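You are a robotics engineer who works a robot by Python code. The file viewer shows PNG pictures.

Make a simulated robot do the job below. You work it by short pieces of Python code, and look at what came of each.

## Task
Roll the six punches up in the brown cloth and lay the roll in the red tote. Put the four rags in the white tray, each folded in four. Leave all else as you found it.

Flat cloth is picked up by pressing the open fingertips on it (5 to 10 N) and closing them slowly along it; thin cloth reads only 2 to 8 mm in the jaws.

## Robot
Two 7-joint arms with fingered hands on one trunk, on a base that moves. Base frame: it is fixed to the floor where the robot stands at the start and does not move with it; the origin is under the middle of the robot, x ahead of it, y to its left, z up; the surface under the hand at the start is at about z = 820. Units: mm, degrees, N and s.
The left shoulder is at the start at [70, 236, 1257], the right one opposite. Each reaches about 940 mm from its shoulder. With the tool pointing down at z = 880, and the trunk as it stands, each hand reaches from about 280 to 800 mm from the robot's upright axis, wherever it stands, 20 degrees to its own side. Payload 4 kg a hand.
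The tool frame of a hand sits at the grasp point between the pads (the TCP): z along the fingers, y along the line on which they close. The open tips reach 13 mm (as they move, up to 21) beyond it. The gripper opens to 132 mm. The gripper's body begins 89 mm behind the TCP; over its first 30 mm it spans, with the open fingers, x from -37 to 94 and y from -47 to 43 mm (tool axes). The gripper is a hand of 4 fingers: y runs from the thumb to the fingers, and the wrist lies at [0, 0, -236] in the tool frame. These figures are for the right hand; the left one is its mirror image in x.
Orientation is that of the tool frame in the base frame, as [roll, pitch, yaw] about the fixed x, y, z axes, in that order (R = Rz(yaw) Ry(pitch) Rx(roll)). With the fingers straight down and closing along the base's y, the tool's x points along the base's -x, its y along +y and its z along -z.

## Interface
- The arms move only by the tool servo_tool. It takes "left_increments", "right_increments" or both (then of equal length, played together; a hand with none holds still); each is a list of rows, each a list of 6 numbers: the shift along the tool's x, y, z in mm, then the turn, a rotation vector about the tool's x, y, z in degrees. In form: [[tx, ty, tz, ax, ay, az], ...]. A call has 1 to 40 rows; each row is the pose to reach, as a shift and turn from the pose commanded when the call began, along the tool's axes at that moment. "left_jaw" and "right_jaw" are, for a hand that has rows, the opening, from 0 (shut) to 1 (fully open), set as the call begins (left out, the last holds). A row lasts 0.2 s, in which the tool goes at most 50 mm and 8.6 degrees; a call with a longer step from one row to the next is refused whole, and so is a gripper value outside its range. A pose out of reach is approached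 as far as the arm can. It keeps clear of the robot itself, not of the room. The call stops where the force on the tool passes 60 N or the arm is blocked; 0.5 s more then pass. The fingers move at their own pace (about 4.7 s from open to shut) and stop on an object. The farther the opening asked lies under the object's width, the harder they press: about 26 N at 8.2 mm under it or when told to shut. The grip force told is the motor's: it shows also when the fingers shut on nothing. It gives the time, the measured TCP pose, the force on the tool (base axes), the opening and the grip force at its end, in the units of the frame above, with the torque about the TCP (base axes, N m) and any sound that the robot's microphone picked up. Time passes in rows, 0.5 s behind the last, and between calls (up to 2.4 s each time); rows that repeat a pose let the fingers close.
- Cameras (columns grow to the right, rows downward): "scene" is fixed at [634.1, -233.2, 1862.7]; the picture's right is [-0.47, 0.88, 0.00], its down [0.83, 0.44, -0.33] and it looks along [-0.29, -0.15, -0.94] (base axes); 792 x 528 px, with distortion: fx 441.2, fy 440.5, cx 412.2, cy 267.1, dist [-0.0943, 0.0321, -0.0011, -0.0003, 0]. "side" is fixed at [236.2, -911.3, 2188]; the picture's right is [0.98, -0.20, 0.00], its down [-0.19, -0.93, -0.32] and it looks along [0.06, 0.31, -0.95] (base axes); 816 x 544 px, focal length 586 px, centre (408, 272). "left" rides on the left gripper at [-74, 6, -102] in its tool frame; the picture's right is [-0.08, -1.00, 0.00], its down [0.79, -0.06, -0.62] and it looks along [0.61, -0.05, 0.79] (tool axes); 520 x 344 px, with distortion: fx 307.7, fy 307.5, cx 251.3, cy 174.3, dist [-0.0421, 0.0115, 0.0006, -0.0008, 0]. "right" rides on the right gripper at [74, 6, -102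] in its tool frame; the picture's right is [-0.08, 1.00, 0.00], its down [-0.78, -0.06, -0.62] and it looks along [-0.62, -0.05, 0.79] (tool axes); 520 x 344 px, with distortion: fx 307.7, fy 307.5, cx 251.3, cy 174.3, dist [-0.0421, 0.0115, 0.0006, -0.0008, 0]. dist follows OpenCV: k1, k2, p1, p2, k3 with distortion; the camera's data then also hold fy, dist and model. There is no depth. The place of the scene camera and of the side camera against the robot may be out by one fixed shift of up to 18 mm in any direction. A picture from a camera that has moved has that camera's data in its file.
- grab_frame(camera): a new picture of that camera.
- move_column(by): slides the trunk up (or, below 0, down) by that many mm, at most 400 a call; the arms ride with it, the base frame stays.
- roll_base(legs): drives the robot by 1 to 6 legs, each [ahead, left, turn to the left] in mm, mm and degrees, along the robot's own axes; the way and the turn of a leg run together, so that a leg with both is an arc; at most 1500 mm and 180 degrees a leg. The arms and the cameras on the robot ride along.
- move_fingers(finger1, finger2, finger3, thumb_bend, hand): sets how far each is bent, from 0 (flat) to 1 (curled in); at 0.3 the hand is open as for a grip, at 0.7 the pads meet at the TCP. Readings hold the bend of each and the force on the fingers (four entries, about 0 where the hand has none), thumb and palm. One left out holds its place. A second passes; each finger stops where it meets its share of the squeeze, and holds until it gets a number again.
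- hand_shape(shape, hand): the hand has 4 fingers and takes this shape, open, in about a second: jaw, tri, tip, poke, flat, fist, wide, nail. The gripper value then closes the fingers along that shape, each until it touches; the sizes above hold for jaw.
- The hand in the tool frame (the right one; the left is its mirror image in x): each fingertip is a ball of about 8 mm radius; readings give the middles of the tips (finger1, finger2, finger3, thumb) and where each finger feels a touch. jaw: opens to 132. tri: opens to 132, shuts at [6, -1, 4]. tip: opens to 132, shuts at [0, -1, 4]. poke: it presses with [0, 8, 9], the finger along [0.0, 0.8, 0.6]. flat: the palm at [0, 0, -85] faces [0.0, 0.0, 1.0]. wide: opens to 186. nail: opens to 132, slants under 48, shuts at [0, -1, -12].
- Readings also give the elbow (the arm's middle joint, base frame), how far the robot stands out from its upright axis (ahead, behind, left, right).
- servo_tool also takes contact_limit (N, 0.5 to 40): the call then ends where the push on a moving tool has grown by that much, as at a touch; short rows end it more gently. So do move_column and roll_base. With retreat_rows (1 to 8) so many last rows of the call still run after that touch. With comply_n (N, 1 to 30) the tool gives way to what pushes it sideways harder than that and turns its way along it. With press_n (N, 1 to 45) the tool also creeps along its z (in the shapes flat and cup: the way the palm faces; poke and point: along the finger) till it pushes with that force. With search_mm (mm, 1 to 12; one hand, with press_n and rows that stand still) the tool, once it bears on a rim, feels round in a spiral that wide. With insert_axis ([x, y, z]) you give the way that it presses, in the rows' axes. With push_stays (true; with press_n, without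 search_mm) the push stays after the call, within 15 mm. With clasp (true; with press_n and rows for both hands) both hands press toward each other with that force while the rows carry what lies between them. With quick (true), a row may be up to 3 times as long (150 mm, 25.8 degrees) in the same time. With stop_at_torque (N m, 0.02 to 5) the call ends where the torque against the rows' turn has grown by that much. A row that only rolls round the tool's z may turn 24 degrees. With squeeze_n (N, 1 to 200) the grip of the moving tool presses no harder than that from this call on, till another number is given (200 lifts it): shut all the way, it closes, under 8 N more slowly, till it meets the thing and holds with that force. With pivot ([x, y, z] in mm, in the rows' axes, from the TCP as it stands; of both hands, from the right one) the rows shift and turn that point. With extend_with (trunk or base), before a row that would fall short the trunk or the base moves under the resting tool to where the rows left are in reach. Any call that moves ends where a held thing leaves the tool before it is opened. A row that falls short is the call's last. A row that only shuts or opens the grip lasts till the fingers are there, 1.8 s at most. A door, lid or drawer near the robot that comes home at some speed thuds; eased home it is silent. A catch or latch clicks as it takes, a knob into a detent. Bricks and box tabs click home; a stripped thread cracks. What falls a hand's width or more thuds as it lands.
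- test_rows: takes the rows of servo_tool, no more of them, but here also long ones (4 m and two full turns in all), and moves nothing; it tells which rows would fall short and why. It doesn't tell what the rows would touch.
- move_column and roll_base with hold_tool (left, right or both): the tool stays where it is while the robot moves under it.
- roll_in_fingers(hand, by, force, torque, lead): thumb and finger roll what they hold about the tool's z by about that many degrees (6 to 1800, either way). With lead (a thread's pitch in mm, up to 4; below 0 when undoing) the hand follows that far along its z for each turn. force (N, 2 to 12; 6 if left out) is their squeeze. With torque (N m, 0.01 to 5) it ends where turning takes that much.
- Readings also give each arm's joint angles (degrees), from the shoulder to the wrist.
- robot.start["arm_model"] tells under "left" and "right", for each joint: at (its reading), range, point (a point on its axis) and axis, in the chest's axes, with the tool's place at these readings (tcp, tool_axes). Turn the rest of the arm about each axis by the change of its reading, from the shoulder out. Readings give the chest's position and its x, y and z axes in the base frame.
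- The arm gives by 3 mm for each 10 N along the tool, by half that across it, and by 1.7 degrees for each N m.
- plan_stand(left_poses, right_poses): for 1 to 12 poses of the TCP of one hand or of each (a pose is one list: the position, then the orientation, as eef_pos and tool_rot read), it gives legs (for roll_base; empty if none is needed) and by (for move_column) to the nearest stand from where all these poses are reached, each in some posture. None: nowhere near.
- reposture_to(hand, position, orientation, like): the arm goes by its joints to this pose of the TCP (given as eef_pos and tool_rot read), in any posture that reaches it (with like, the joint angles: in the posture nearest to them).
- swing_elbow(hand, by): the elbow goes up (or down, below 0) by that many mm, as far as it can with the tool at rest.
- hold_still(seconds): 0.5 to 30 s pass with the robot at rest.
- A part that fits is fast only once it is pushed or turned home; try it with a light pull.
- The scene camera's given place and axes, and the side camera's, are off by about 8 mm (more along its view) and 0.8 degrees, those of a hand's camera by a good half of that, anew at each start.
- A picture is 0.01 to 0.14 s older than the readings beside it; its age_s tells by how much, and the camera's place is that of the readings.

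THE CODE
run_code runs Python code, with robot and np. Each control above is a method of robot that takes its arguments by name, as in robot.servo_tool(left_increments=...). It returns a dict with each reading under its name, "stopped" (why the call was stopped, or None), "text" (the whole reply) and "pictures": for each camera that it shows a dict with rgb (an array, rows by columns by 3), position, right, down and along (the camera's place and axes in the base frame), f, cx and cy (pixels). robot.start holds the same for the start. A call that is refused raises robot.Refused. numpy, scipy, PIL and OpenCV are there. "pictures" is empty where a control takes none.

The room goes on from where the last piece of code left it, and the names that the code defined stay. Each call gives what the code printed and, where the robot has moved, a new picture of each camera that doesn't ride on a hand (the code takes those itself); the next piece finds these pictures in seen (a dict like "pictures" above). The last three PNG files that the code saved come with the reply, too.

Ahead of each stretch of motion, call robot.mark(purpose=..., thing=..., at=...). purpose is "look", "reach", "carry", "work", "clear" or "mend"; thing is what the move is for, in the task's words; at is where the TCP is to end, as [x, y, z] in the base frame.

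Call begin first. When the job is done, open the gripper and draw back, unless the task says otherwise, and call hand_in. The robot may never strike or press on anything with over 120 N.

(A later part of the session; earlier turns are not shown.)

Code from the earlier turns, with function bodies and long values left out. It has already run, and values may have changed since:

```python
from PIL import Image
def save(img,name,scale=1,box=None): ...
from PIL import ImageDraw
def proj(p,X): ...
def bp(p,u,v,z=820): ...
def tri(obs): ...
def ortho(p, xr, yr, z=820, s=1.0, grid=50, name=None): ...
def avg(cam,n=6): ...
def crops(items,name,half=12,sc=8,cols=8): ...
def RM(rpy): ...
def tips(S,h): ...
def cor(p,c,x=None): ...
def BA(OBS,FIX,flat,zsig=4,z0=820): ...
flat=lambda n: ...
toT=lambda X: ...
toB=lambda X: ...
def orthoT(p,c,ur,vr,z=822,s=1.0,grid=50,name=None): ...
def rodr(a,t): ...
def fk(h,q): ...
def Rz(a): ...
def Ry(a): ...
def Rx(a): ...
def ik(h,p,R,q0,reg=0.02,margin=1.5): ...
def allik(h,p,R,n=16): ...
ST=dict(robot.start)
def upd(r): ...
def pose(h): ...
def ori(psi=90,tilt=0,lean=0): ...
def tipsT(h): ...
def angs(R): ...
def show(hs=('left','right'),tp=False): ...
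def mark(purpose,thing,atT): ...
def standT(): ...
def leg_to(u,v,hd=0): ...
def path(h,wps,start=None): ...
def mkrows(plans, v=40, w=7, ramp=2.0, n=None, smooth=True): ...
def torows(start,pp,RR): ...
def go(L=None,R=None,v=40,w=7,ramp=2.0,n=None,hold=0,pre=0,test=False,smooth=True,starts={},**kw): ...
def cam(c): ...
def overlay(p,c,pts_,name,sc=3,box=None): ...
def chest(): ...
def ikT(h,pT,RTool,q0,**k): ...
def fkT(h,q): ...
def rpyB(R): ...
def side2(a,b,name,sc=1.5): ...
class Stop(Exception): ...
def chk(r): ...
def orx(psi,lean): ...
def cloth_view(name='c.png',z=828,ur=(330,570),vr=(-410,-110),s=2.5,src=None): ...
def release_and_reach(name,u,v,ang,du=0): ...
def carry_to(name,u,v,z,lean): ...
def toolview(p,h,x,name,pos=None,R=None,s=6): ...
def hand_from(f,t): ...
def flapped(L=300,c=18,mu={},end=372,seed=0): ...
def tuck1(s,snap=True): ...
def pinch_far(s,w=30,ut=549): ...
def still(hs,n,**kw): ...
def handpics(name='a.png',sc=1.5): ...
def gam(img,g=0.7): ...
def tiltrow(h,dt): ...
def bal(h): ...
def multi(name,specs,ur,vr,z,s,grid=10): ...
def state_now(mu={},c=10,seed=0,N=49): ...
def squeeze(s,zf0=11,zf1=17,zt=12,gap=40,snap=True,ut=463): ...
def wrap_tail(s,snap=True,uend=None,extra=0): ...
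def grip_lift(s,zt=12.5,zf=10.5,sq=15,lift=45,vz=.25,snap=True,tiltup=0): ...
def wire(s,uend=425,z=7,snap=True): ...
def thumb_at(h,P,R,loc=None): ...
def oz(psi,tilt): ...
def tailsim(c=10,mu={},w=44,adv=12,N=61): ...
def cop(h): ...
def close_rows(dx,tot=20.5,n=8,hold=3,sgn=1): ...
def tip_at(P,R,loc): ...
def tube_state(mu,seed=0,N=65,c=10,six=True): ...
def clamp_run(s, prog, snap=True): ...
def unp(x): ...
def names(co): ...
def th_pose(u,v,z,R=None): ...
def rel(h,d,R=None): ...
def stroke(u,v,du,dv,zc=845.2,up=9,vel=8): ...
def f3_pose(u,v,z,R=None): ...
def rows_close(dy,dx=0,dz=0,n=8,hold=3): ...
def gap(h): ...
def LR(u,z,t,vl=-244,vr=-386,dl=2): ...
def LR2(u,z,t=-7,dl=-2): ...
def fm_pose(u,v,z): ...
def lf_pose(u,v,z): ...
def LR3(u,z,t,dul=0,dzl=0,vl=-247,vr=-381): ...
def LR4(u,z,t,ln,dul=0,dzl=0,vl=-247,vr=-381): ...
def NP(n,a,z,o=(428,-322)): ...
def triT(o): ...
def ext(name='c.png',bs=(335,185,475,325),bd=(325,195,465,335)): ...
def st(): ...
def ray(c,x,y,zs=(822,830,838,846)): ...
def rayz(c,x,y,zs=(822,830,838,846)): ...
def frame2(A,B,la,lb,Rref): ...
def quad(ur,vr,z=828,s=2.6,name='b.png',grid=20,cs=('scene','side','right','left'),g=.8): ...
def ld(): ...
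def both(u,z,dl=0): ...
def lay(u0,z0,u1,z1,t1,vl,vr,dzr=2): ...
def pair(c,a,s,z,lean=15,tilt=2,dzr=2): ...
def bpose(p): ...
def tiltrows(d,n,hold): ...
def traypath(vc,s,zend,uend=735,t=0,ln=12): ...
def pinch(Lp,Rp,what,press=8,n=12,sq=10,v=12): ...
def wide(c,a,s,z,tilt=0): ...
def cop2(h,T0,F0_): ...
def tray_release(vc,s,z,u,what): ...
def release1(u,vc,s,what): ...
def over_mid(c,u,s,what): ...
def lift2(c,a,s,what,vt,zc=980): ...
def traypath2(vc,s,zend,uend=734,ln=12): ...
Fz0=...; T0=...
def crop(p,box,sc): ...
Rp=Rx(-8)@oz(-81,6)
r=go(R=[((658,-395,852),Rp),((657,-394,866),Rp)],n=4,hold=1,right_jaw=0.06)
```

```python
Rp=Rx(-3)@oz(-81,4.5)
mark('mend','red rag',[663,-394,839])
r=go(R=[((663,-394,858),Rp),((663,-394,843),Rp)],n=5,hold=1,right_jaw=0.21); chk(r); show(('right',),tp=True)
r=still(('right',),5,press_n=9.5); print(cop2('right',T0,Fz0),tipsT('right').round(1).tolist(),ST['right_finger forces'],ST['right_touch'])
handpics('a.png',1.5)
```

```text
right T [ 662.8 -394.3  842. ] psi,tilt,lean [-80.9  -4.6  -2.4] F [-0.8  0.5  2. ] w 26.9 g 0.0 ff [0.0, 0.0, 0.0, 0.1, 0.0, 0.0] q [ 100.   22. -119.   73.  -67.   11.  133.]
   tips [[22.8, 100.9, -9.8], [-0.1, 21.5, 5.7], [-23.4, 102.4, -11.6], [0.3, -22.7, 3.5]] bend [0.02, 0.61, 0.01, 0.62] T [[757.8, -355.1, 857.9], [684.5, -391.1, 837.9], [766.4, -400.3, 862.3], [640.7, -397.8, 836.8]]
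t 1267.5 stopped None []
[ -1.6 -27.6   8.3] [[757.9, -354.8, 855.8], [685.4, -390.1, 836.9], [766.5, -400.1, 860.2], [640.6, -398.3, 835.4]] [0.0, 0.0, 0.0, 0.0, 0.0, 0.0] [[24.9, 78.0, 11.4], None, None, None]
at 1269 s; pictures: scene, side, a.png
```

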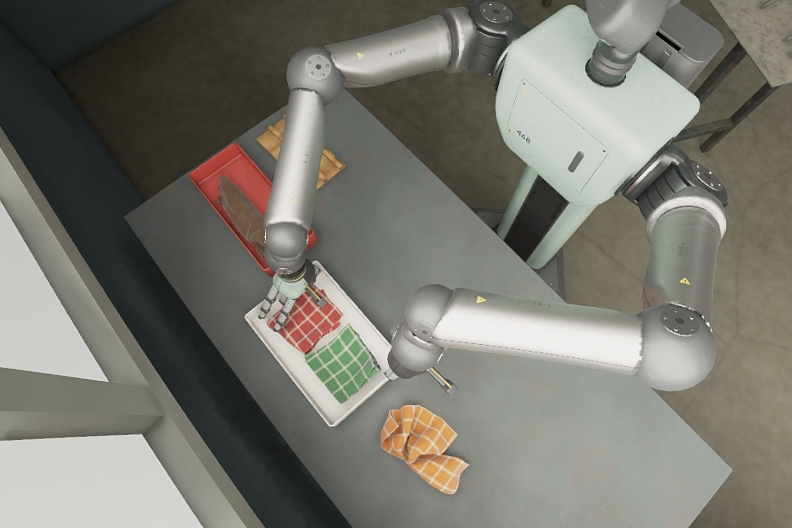

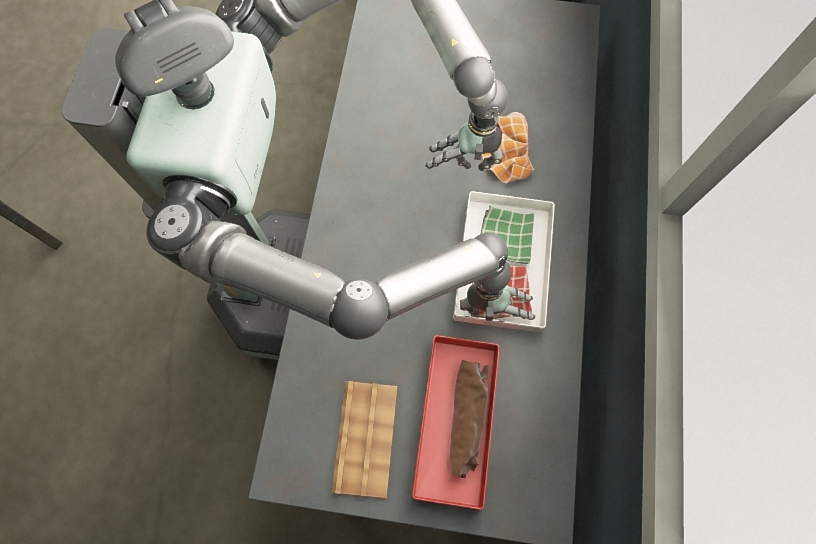

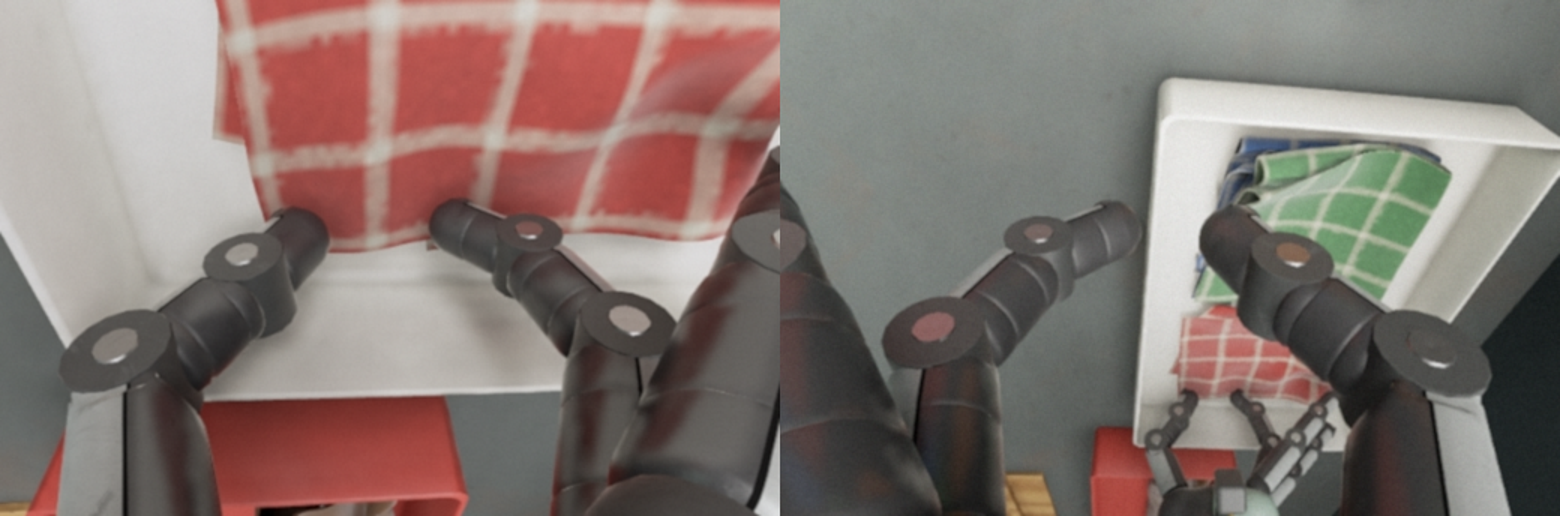

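```python
Rp=Rx(-3)@oz(-81,1.2)
p,_=pose('right')
r=go(R=[((p[0],p[1],p[2]-1.0),Rp)],n=3,hold=3,press_n=9.5); print(cop2('right',T0,Fz0),tipsT('right').round(1).tolist())
c_=cop2('right',T0,Fz0)
if abs(c_[1])<17:
    r=still(('right',),10,press_n=9.5,squeeze_n=11,right_jaw=0); chk(r); print('gap',gap('right')); show(('right',),tp=True)
handpics('a.png',1.5)
```

```text
[-1.7  1.9  7.2] [[760.1, -354.4, 849.7], [686.7, -389.8, 834.9], [769.0, -399.6, 853.8], [641.0, -398.1, 835.2]]
gap 17.0
right T [ 663.6 -393.4  839.4] psi,tilt,lean [-80.7  -1.4  -2.6] F [-2.   0.3  9.3] w 7.1 g 10.8 ff [0.1, 0.0, 0.0, 0.1, 0.0, 0.0] q [  99.   18. -120.   67.  -69.   16.  130.]
   tips [[23.3, 78.0, 3.6], [-0.3, 12.6, 2.3], [-22.5, 77.9, 3.9], [0.1, -4.4, 2.6]] bend [0.26, 0.68, 0.26, 0.71] T [[736.9, -357.9, 836.0], [676.1, -391.7, 837.3], [744.2, -403.1, 838.0], [659.3, -394.1, 836.7]]
t 1274.0 stopped None []
at 1274 s; pictures: scene, side, a.png
```

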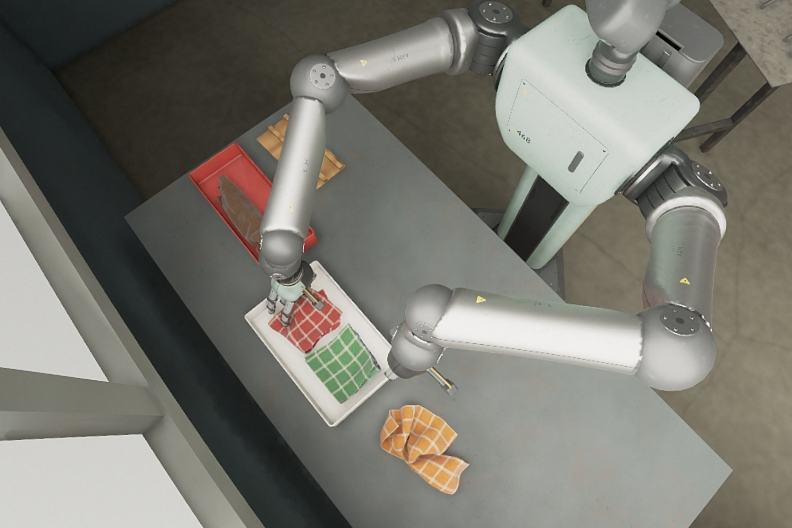

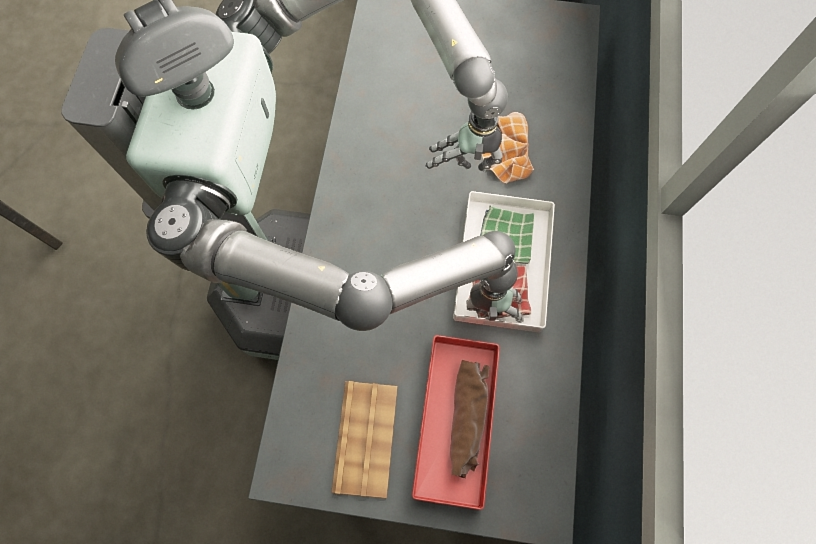

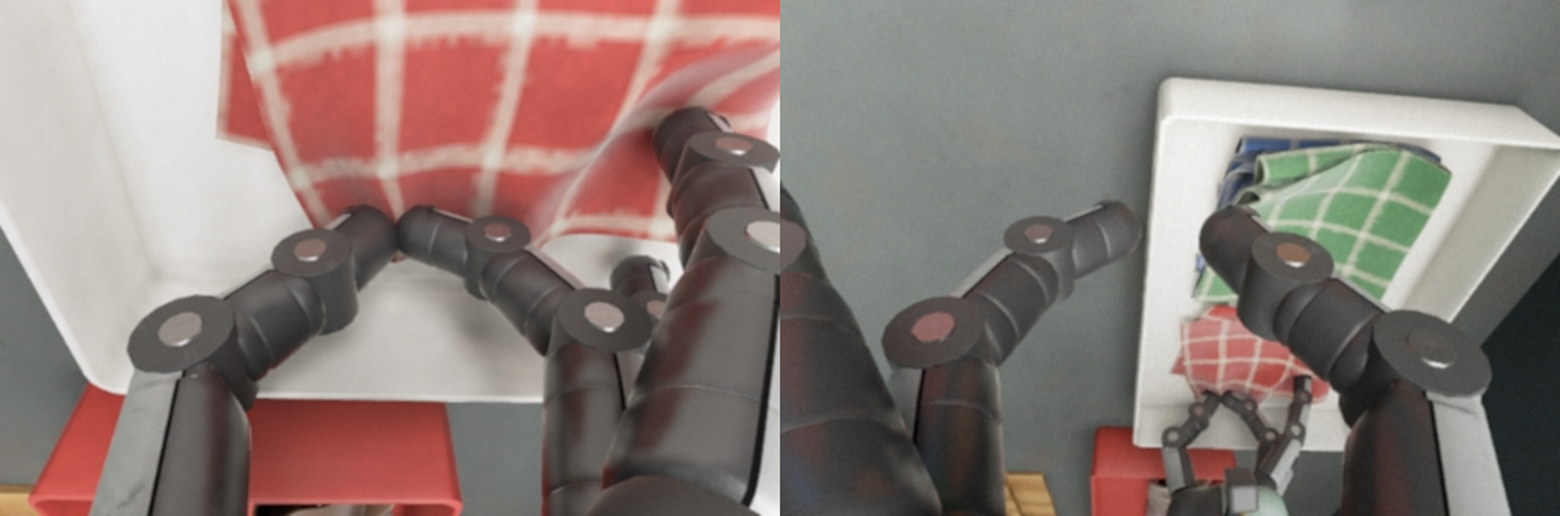

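```python
mark('mend','red rag',[660,-388,925])
r=go(R=[((663,-393,862),Rp),((660,-388,925),oz(-81,0))],v=14,squeeze_n=12,right_jaw=0); print(r['stopped']); st()
handpics('a.png',1.5)
```

```text
stopped in row 6 (right hand): the held thing left the tool; the commanded pose is now the measured one
R [ 661. -392.  888.] [-0.8  0.7  1.5] 17.0 | L [-0.1  0.2  0.5] 33.0 0.0 [[489.0, 982.0], [573.0, 969.0], [487.0, 988.0], [606.0, 971.0]]
at 1275 s; pictures: scene, side, a.png
```

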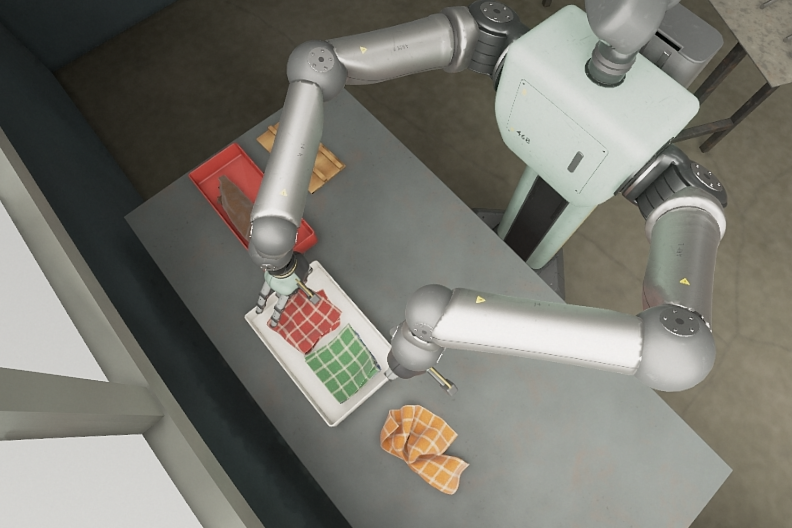

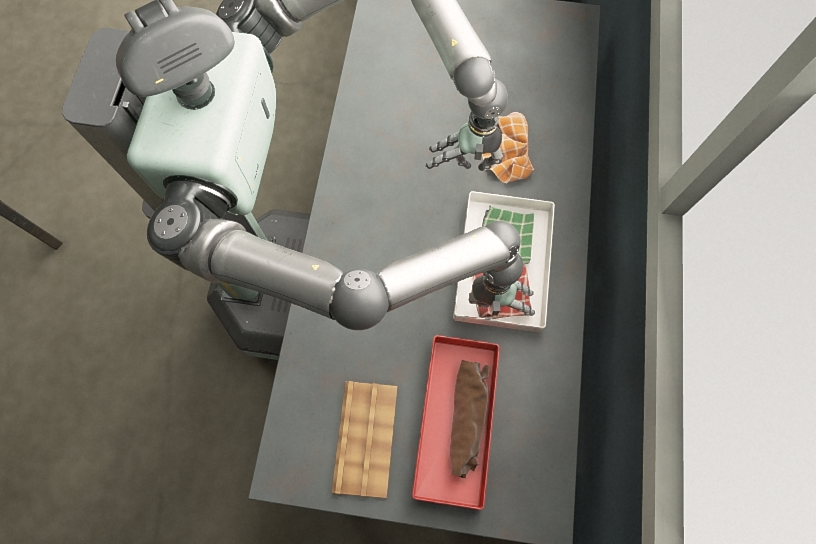

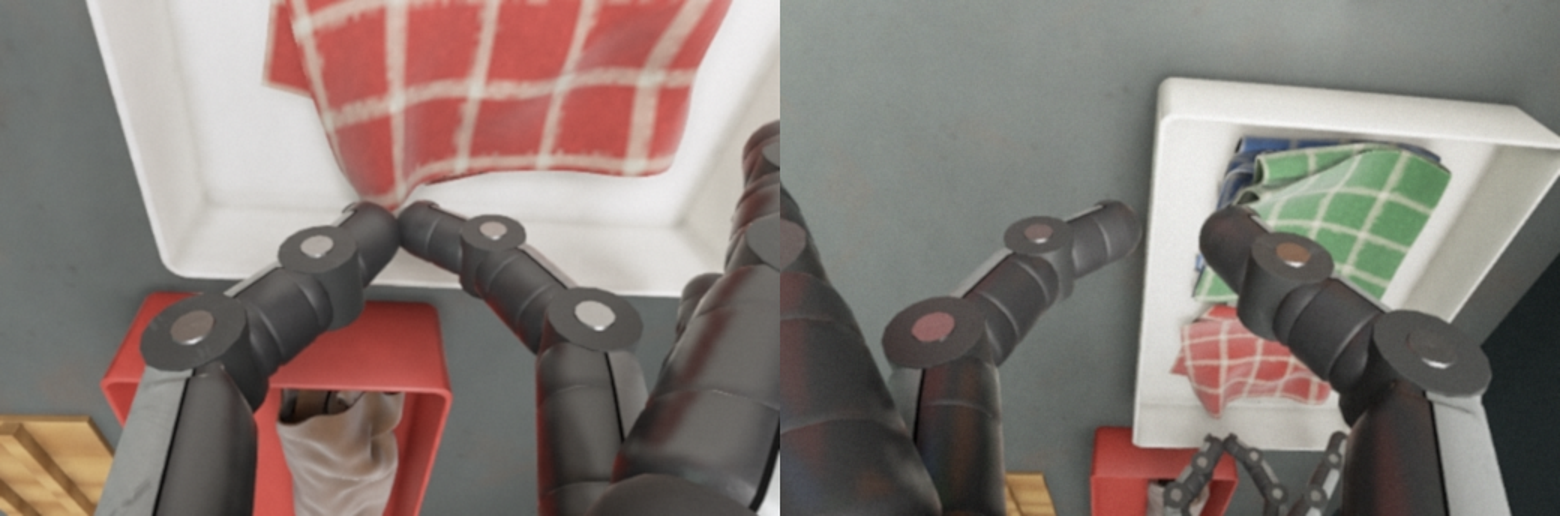

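```python
show(('right',),tp=True)
pr=avg('right',4); pl=avg('left',4)
a=crop(pr,(150,0,400,200),4); b=crop(pl,(230,170,400,330),5)
im=Image.new('RGB',(a.width+b.width+8,800)); im.paste(a,(0,0)); im.paste(b,(a.width+8,0)); im.save('a.png')
quad((580,800),(-450,-260),z=828,s=2.6,name='b.png',cs=('scene','side','right','left'))
```

```text
right T [ 661.4 -391.9  887.7] psi,tilt,lean [-81.2  -0.4  -1.7] F [-0.8  0.7  1.5] w 0.0 g 0.0 ff [0.0, 0.0, 0.1, 0.0, 0.1, 0.1] q [ 103.   19. -117.   68.  -74.   19.  129.]
   tips [[22.6, 98.2, -8.7], [-0.2, 12.4, 4.6], [-23.0, 97.5, -7.6], [0.1, -4.6, 4.4]] bend [0.06, 0.67, 0.06, 0.7] T [[754.9, -354.3, 895.9], [673.7, -390.4, 883.1], [761.2, -399.5, 896.1], [656.8, -392.7, 883.3]]
t 1275.4 stopped stopped in row 6 (right hand): the held thing left the tool; the commanded pose is now the measured one []
at 1275 s; pictures: a.png, b.png
```

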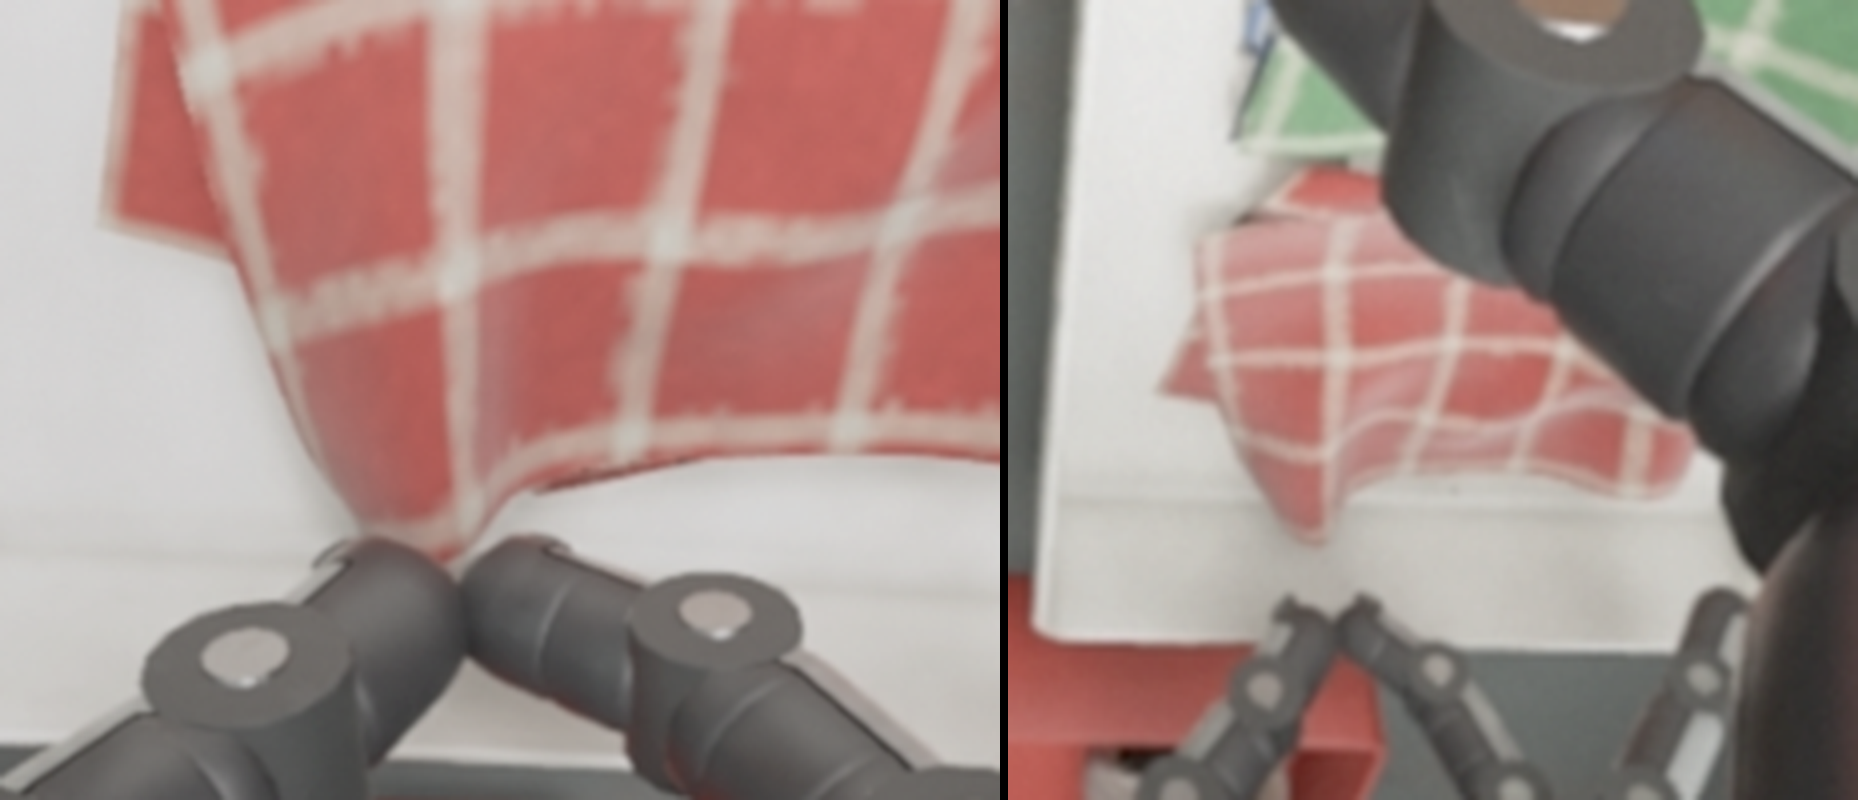

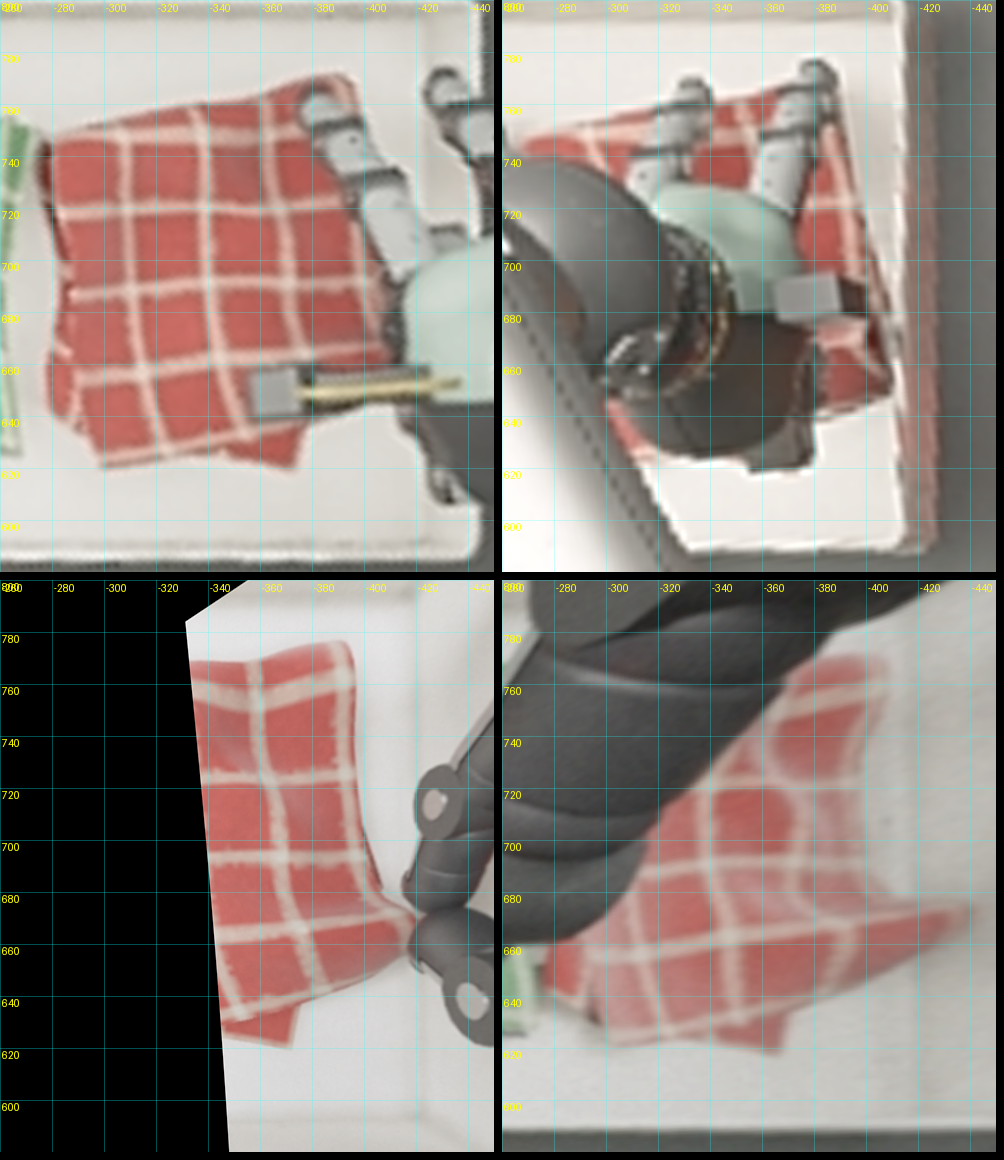

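```python
Rp=Rx(-6)@oz(-81,1.5)
mark('mend','red rag',[665,-402,839])
r=go(R=[((665,-400,872),Rp),((665,-402,860),Rp)],n=5,hold=1,right_jaw=0.18); chk(r)
r=go(R=[((665,-402,842),Rp)],n=3); chk(r)
r=still(('right',),4,press_n=7); print(cop2('right',T0,Fz0),tipsT('right').round(1).tolist(),ST['right_finger forces'])
handpics('a.png',1.5)
```

```text
[ 2.8 30.7  4.7] [[761.7, -361.9, 849.7], [684.6, -399.4, 834.5], [768.0, -408.3, 854.3], [644.1, -406.0, 835.2]] [0.0, 0.0, 0.0, 0.0, 0.1, 0.0]
at 1279 s; pictures: scene, side, a.png
```

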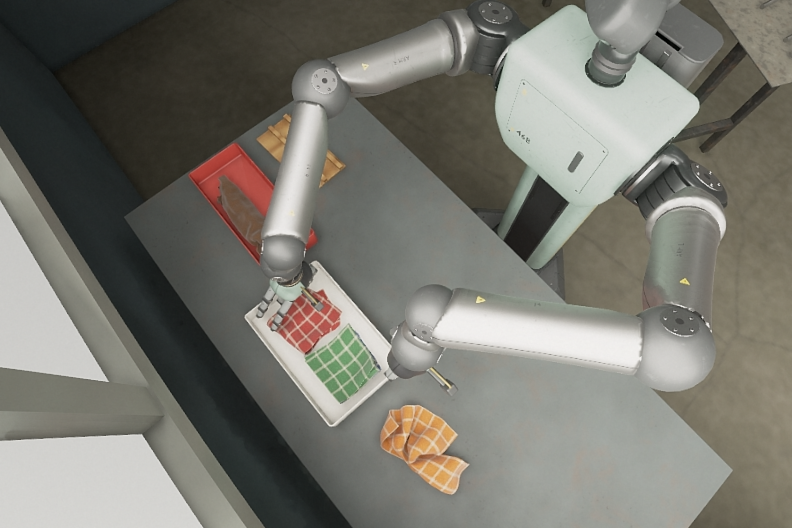

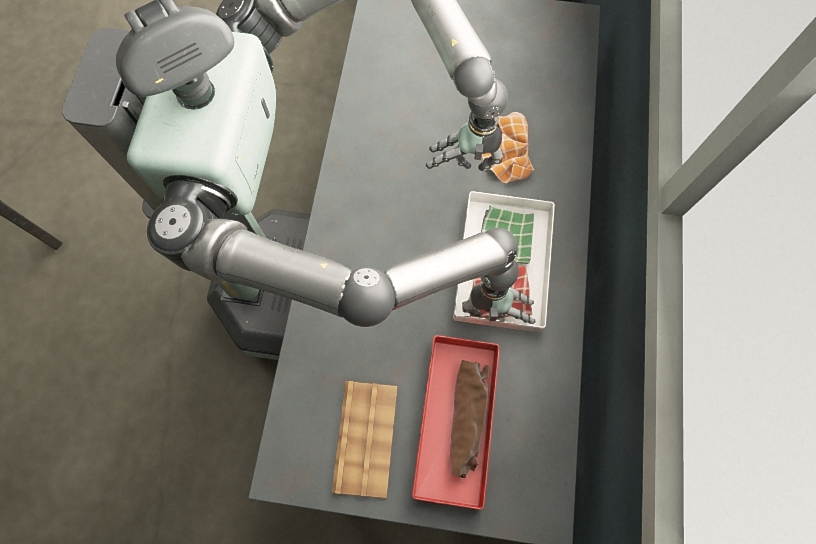

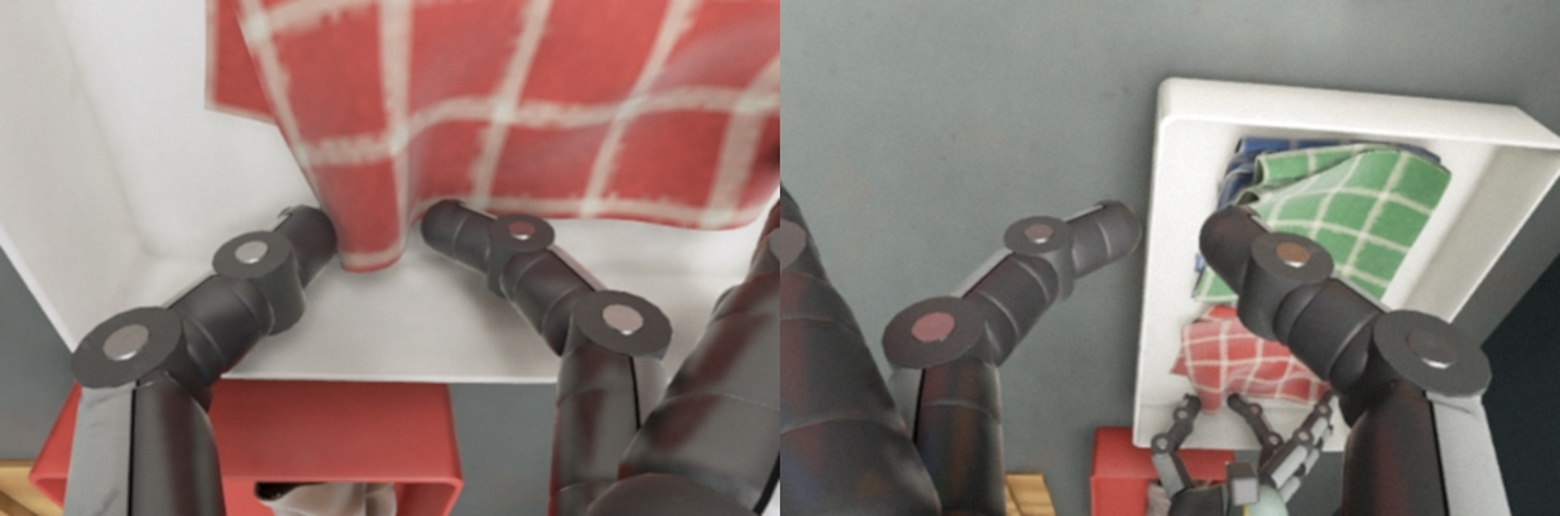

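```python
Rp=Rx(-6)@oz(-81,2.5)
r=go(R=[((664.5,-401,841.5),Rp),((664,-398.3,841),Rp)],n=3); chk(r)
r=still(('right',),9,press_n=6,squeeze_n=12,right_jaw=0); chk(r); print('gap',gap('right')); show(('right',),tp=True)
handpics('a.png',1.5)
```

```text
gap 20.2
right T [ 663.5 -398.4  839.2] psi,tilt,lean [-80.8  -2.4  -5.7] F [-0.7  0.3  4.8] w 3.4 g 12.4 ff [0.1, 0.0, 0.0, 0.1, 0.0, 0.1] q [  99.   18. -119.   68.  -72.   12.  131.]
   tips [[23.0, 79.3, 3.1], [0.1, 11.1, 3.8], [-23.4, 77.8, 3.3], [0.0, -9.1, 2.9]] bend [0.25, 0.68, 0.27, 0.7] T [[738.2, -363.2, 835.8], [674.6, -396.9, 835.7], [744.1, -409.1, 840.4], [654.6, -400.2, 836.1]]
t 1283.6 stopped None []
at 1284 s; pictures: scene, side, a.png
```

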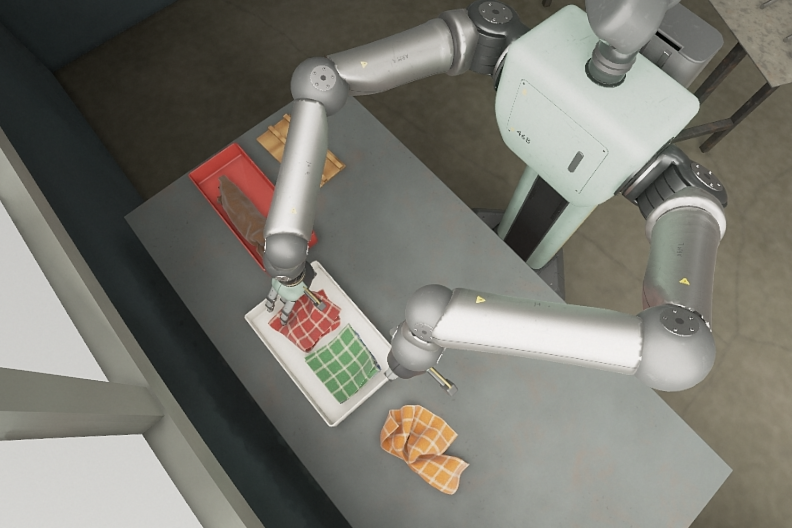

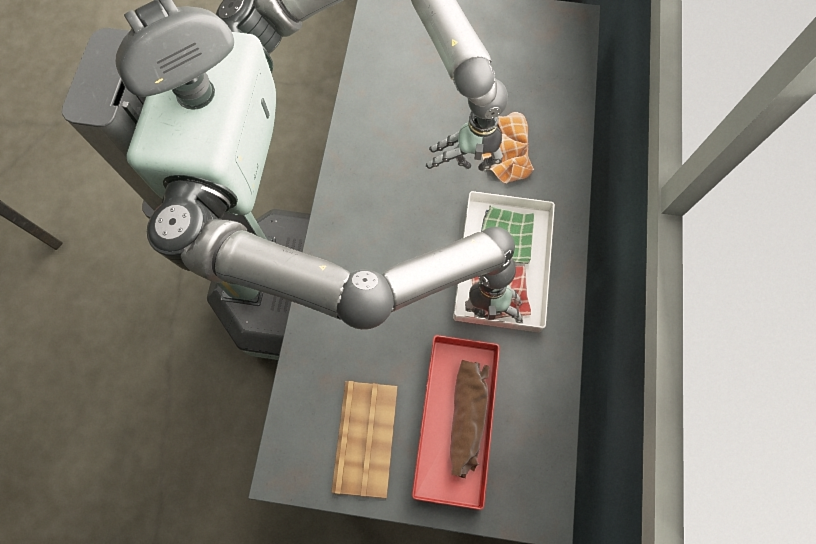

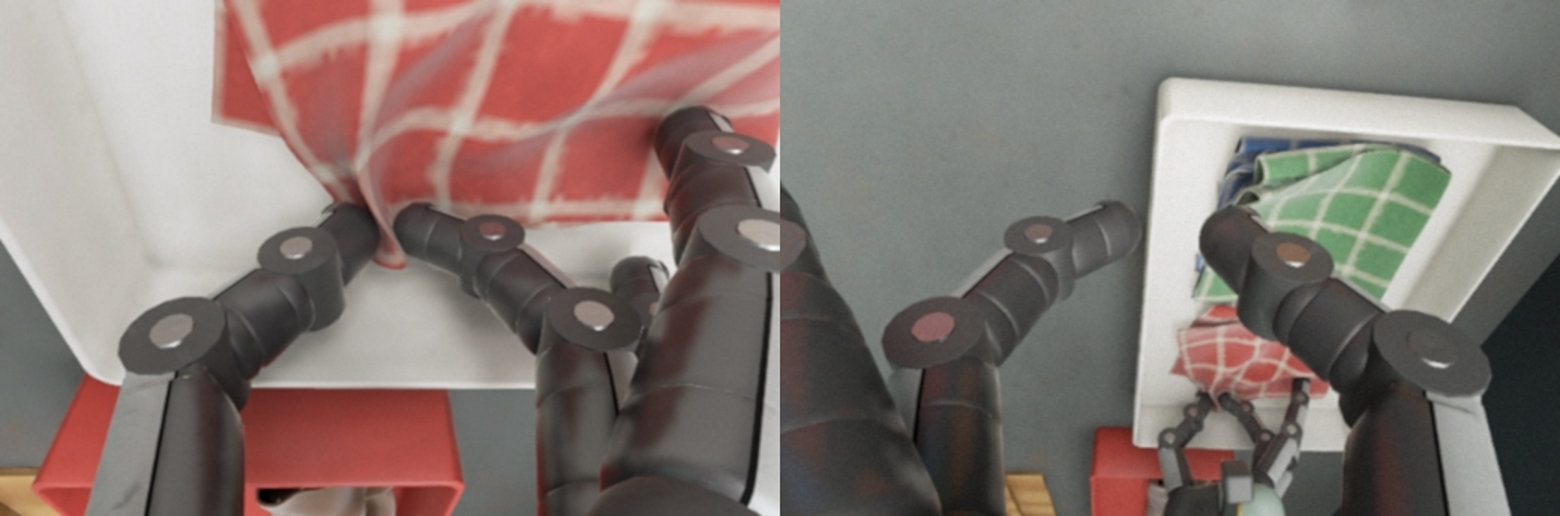

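```python
mark('mend','red rag',[640,-375,1060])
r=go(R=[((663,-397,865),Rp),((660,-385,950),oz(-81,0)),((640,-375,1060),oz(-75,0))],v=[12,22,28],squeeze_n=12,right_jaw=0); print(r['stopped']); st()
handpics('a.png',1.5)
```

```text
None
R [ 640. -376. 1059.] [-0.8  0.7  1.6] 19.8 | L [0.  0.  0.4] 33.0 0.1 [[489.0, 982.0], [573.0, 969.0], [487.0, 987.0], [606.0, 970.0]]
at 1287 s; pictures: scene, side, a.png
```

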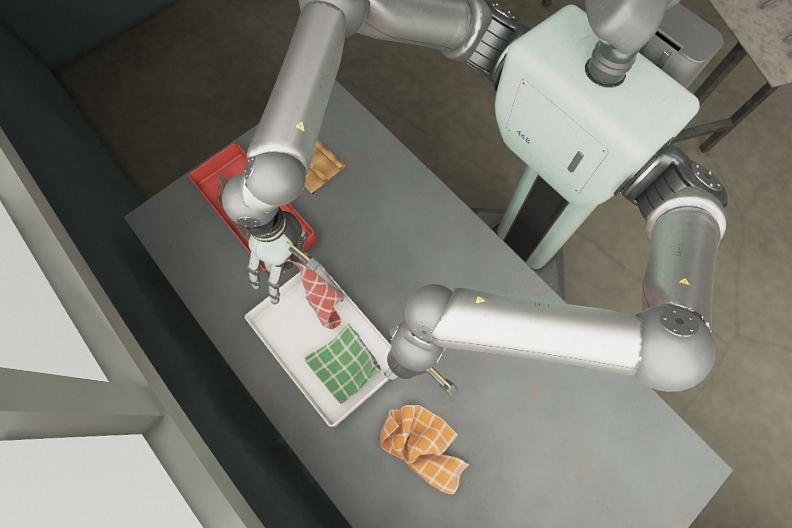

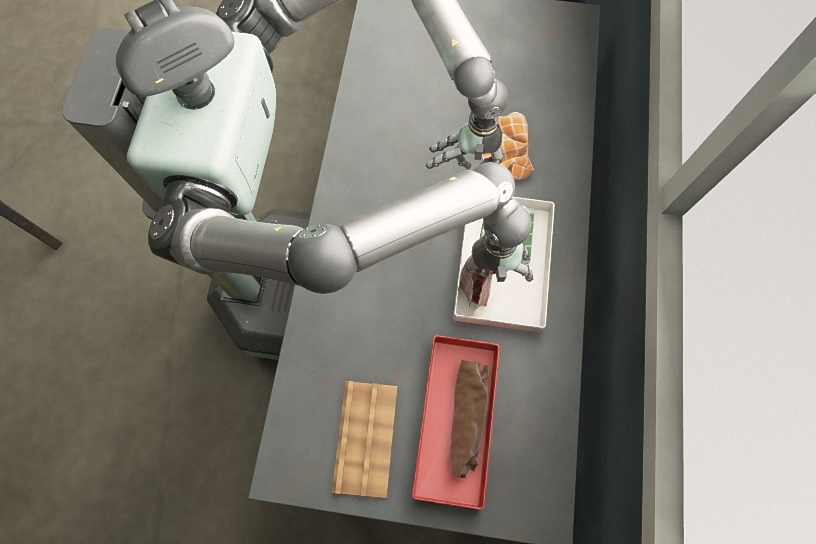

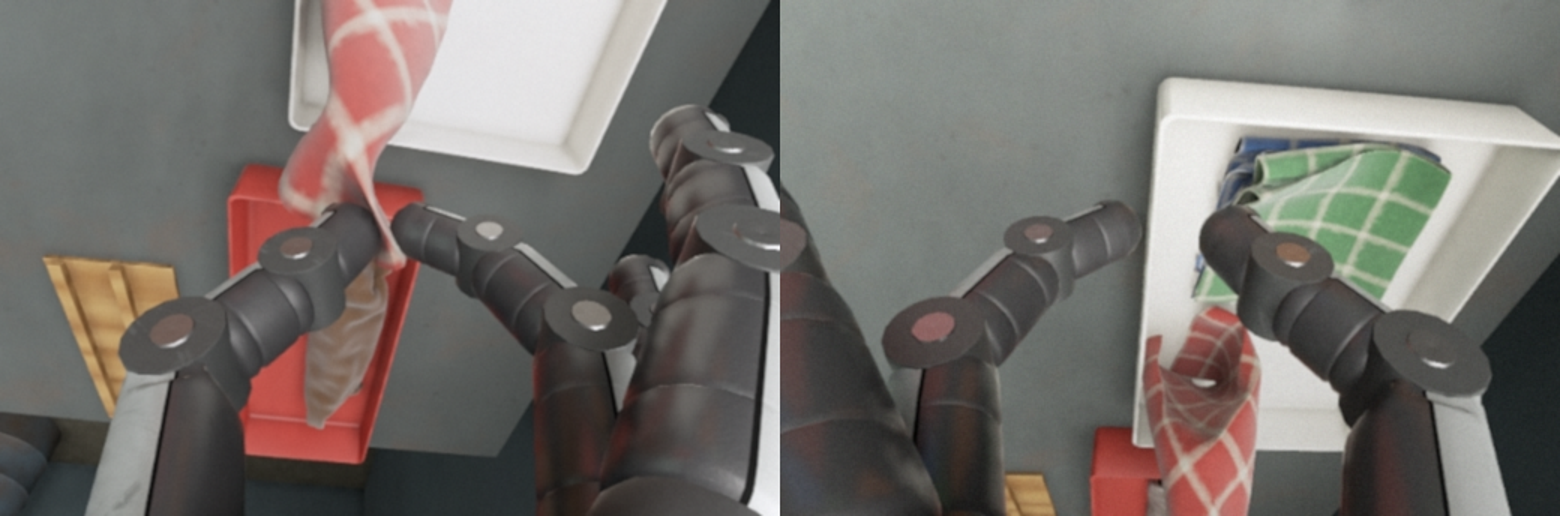

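```python
W=[((618,-375,1150),oz(-72,0)),((560,-372,1205),oz(-68,0)),((460,-365,1205),oz(-65,0))]
r=go(R=W,v=26,test=True)
if 'every row' in r['text']:
    mark('mend','red rag',[460,-365,1205])
    r=go(R=W,v=26,hold=2,squeeze_n=12,right_jaw=0); print(r['stopped']); st()
    handpics('a.png',1.5)
```

```text
13 rows: every row is in reach
right fingertips at the last pose, as now bent (base frame): [[384.0, -470.0, 1200.0], [319.0, -499.0, 1200.0], [388.0, -516.0, 1201.0], [300.0, -501.0, 1200.0]]
None
R [ 460. -366. 1205.] [-0.5  0.5  1.5] 16.8 | L [0.1 0.1 0.5] 33.0 0.0 [[489.0, 982.0], [573.0, 968.0], [487.0, 987.0], [606.0, 970.0]]
at 1292 s; pictures: scene, side, a.png
```

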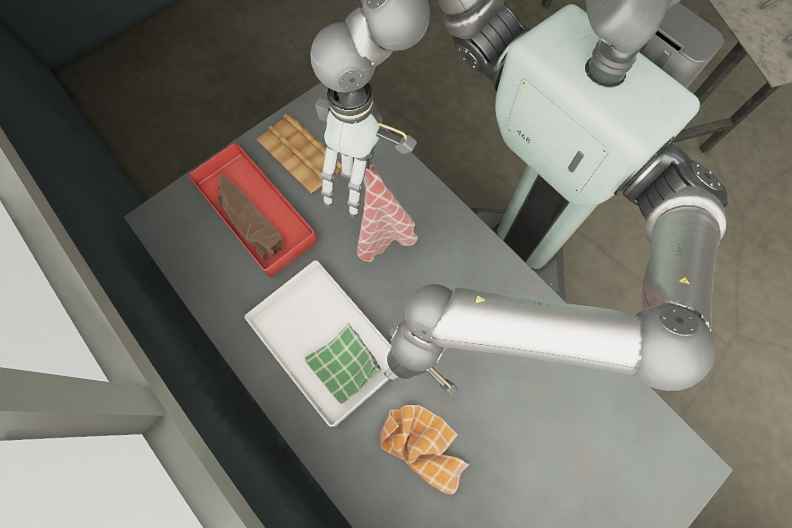

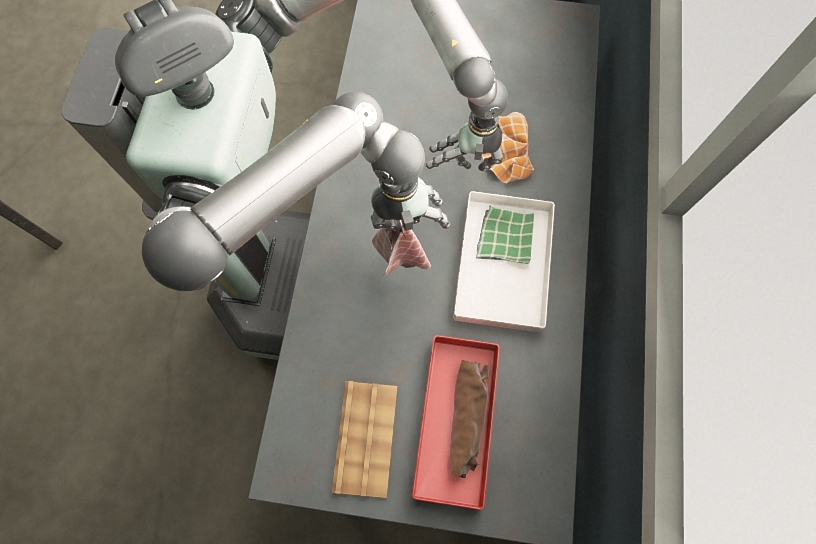

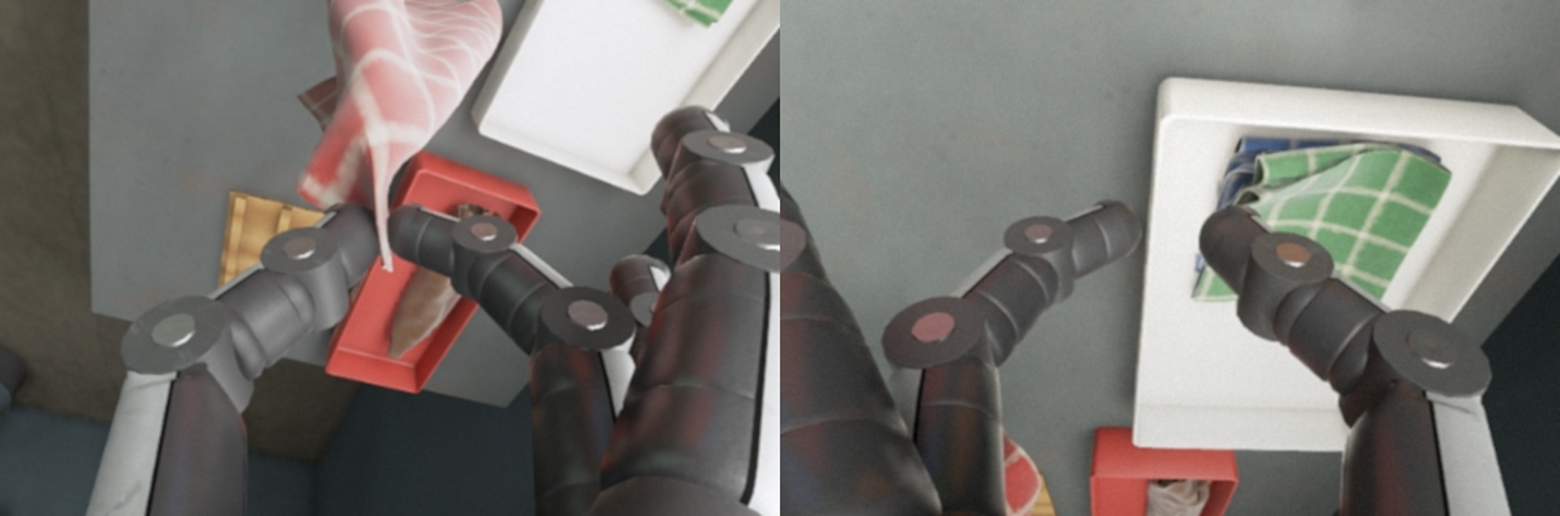

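```python
ps=avg('scene',6); pd=avg('side',6); pr=avg('right',3)
def cropg(p,box,sc,step=10):
    im=Image.fromarray(gam(p['rgb'],0.8)).crop(box).resize((int((box[2]-box[0])*sc),int((box[3]-box[1])*sc)),Image.BICUBIC)
    d=ImageDraw.Draw(im,'RGBA')
    for x in range((box[0]//step+1)*step,box[2],step):
        X=(x+0.5-box[0])*sc; d.line([(X,0),(X,im.height)],fill=(0,255,255,45)); d.text((X+2,2),str(x),fill=(255,255,0,255))
    for y in range((box[1]//step+1)*step,box[3],step):
        Y=(y+0.5-box[1])*sc; d.line([(0,Y),(im.width,Y)],fill=(0,255,255,45)); d.text((2,Y+1),str(y),fill=(255,255,0,255))
    return im
def hcat(ims,name):
    im=Image.new('RGB',(sum(i.width+8 for i in ims),max(i.height for i in ims))); x=0
    for i in ims: im.paste(i,(x,0)); x+=i.width+8
    im.save(name)
hcat([cropg(ps,(335,150,435,275),7.5),cropg(pd,(360,205,445,290),10)],'a.png')
cropg(pr,(170,0,370,200),4.5,20).save('b.png')
```

```text
at 1296 s; pictures: a.png, b.png
```

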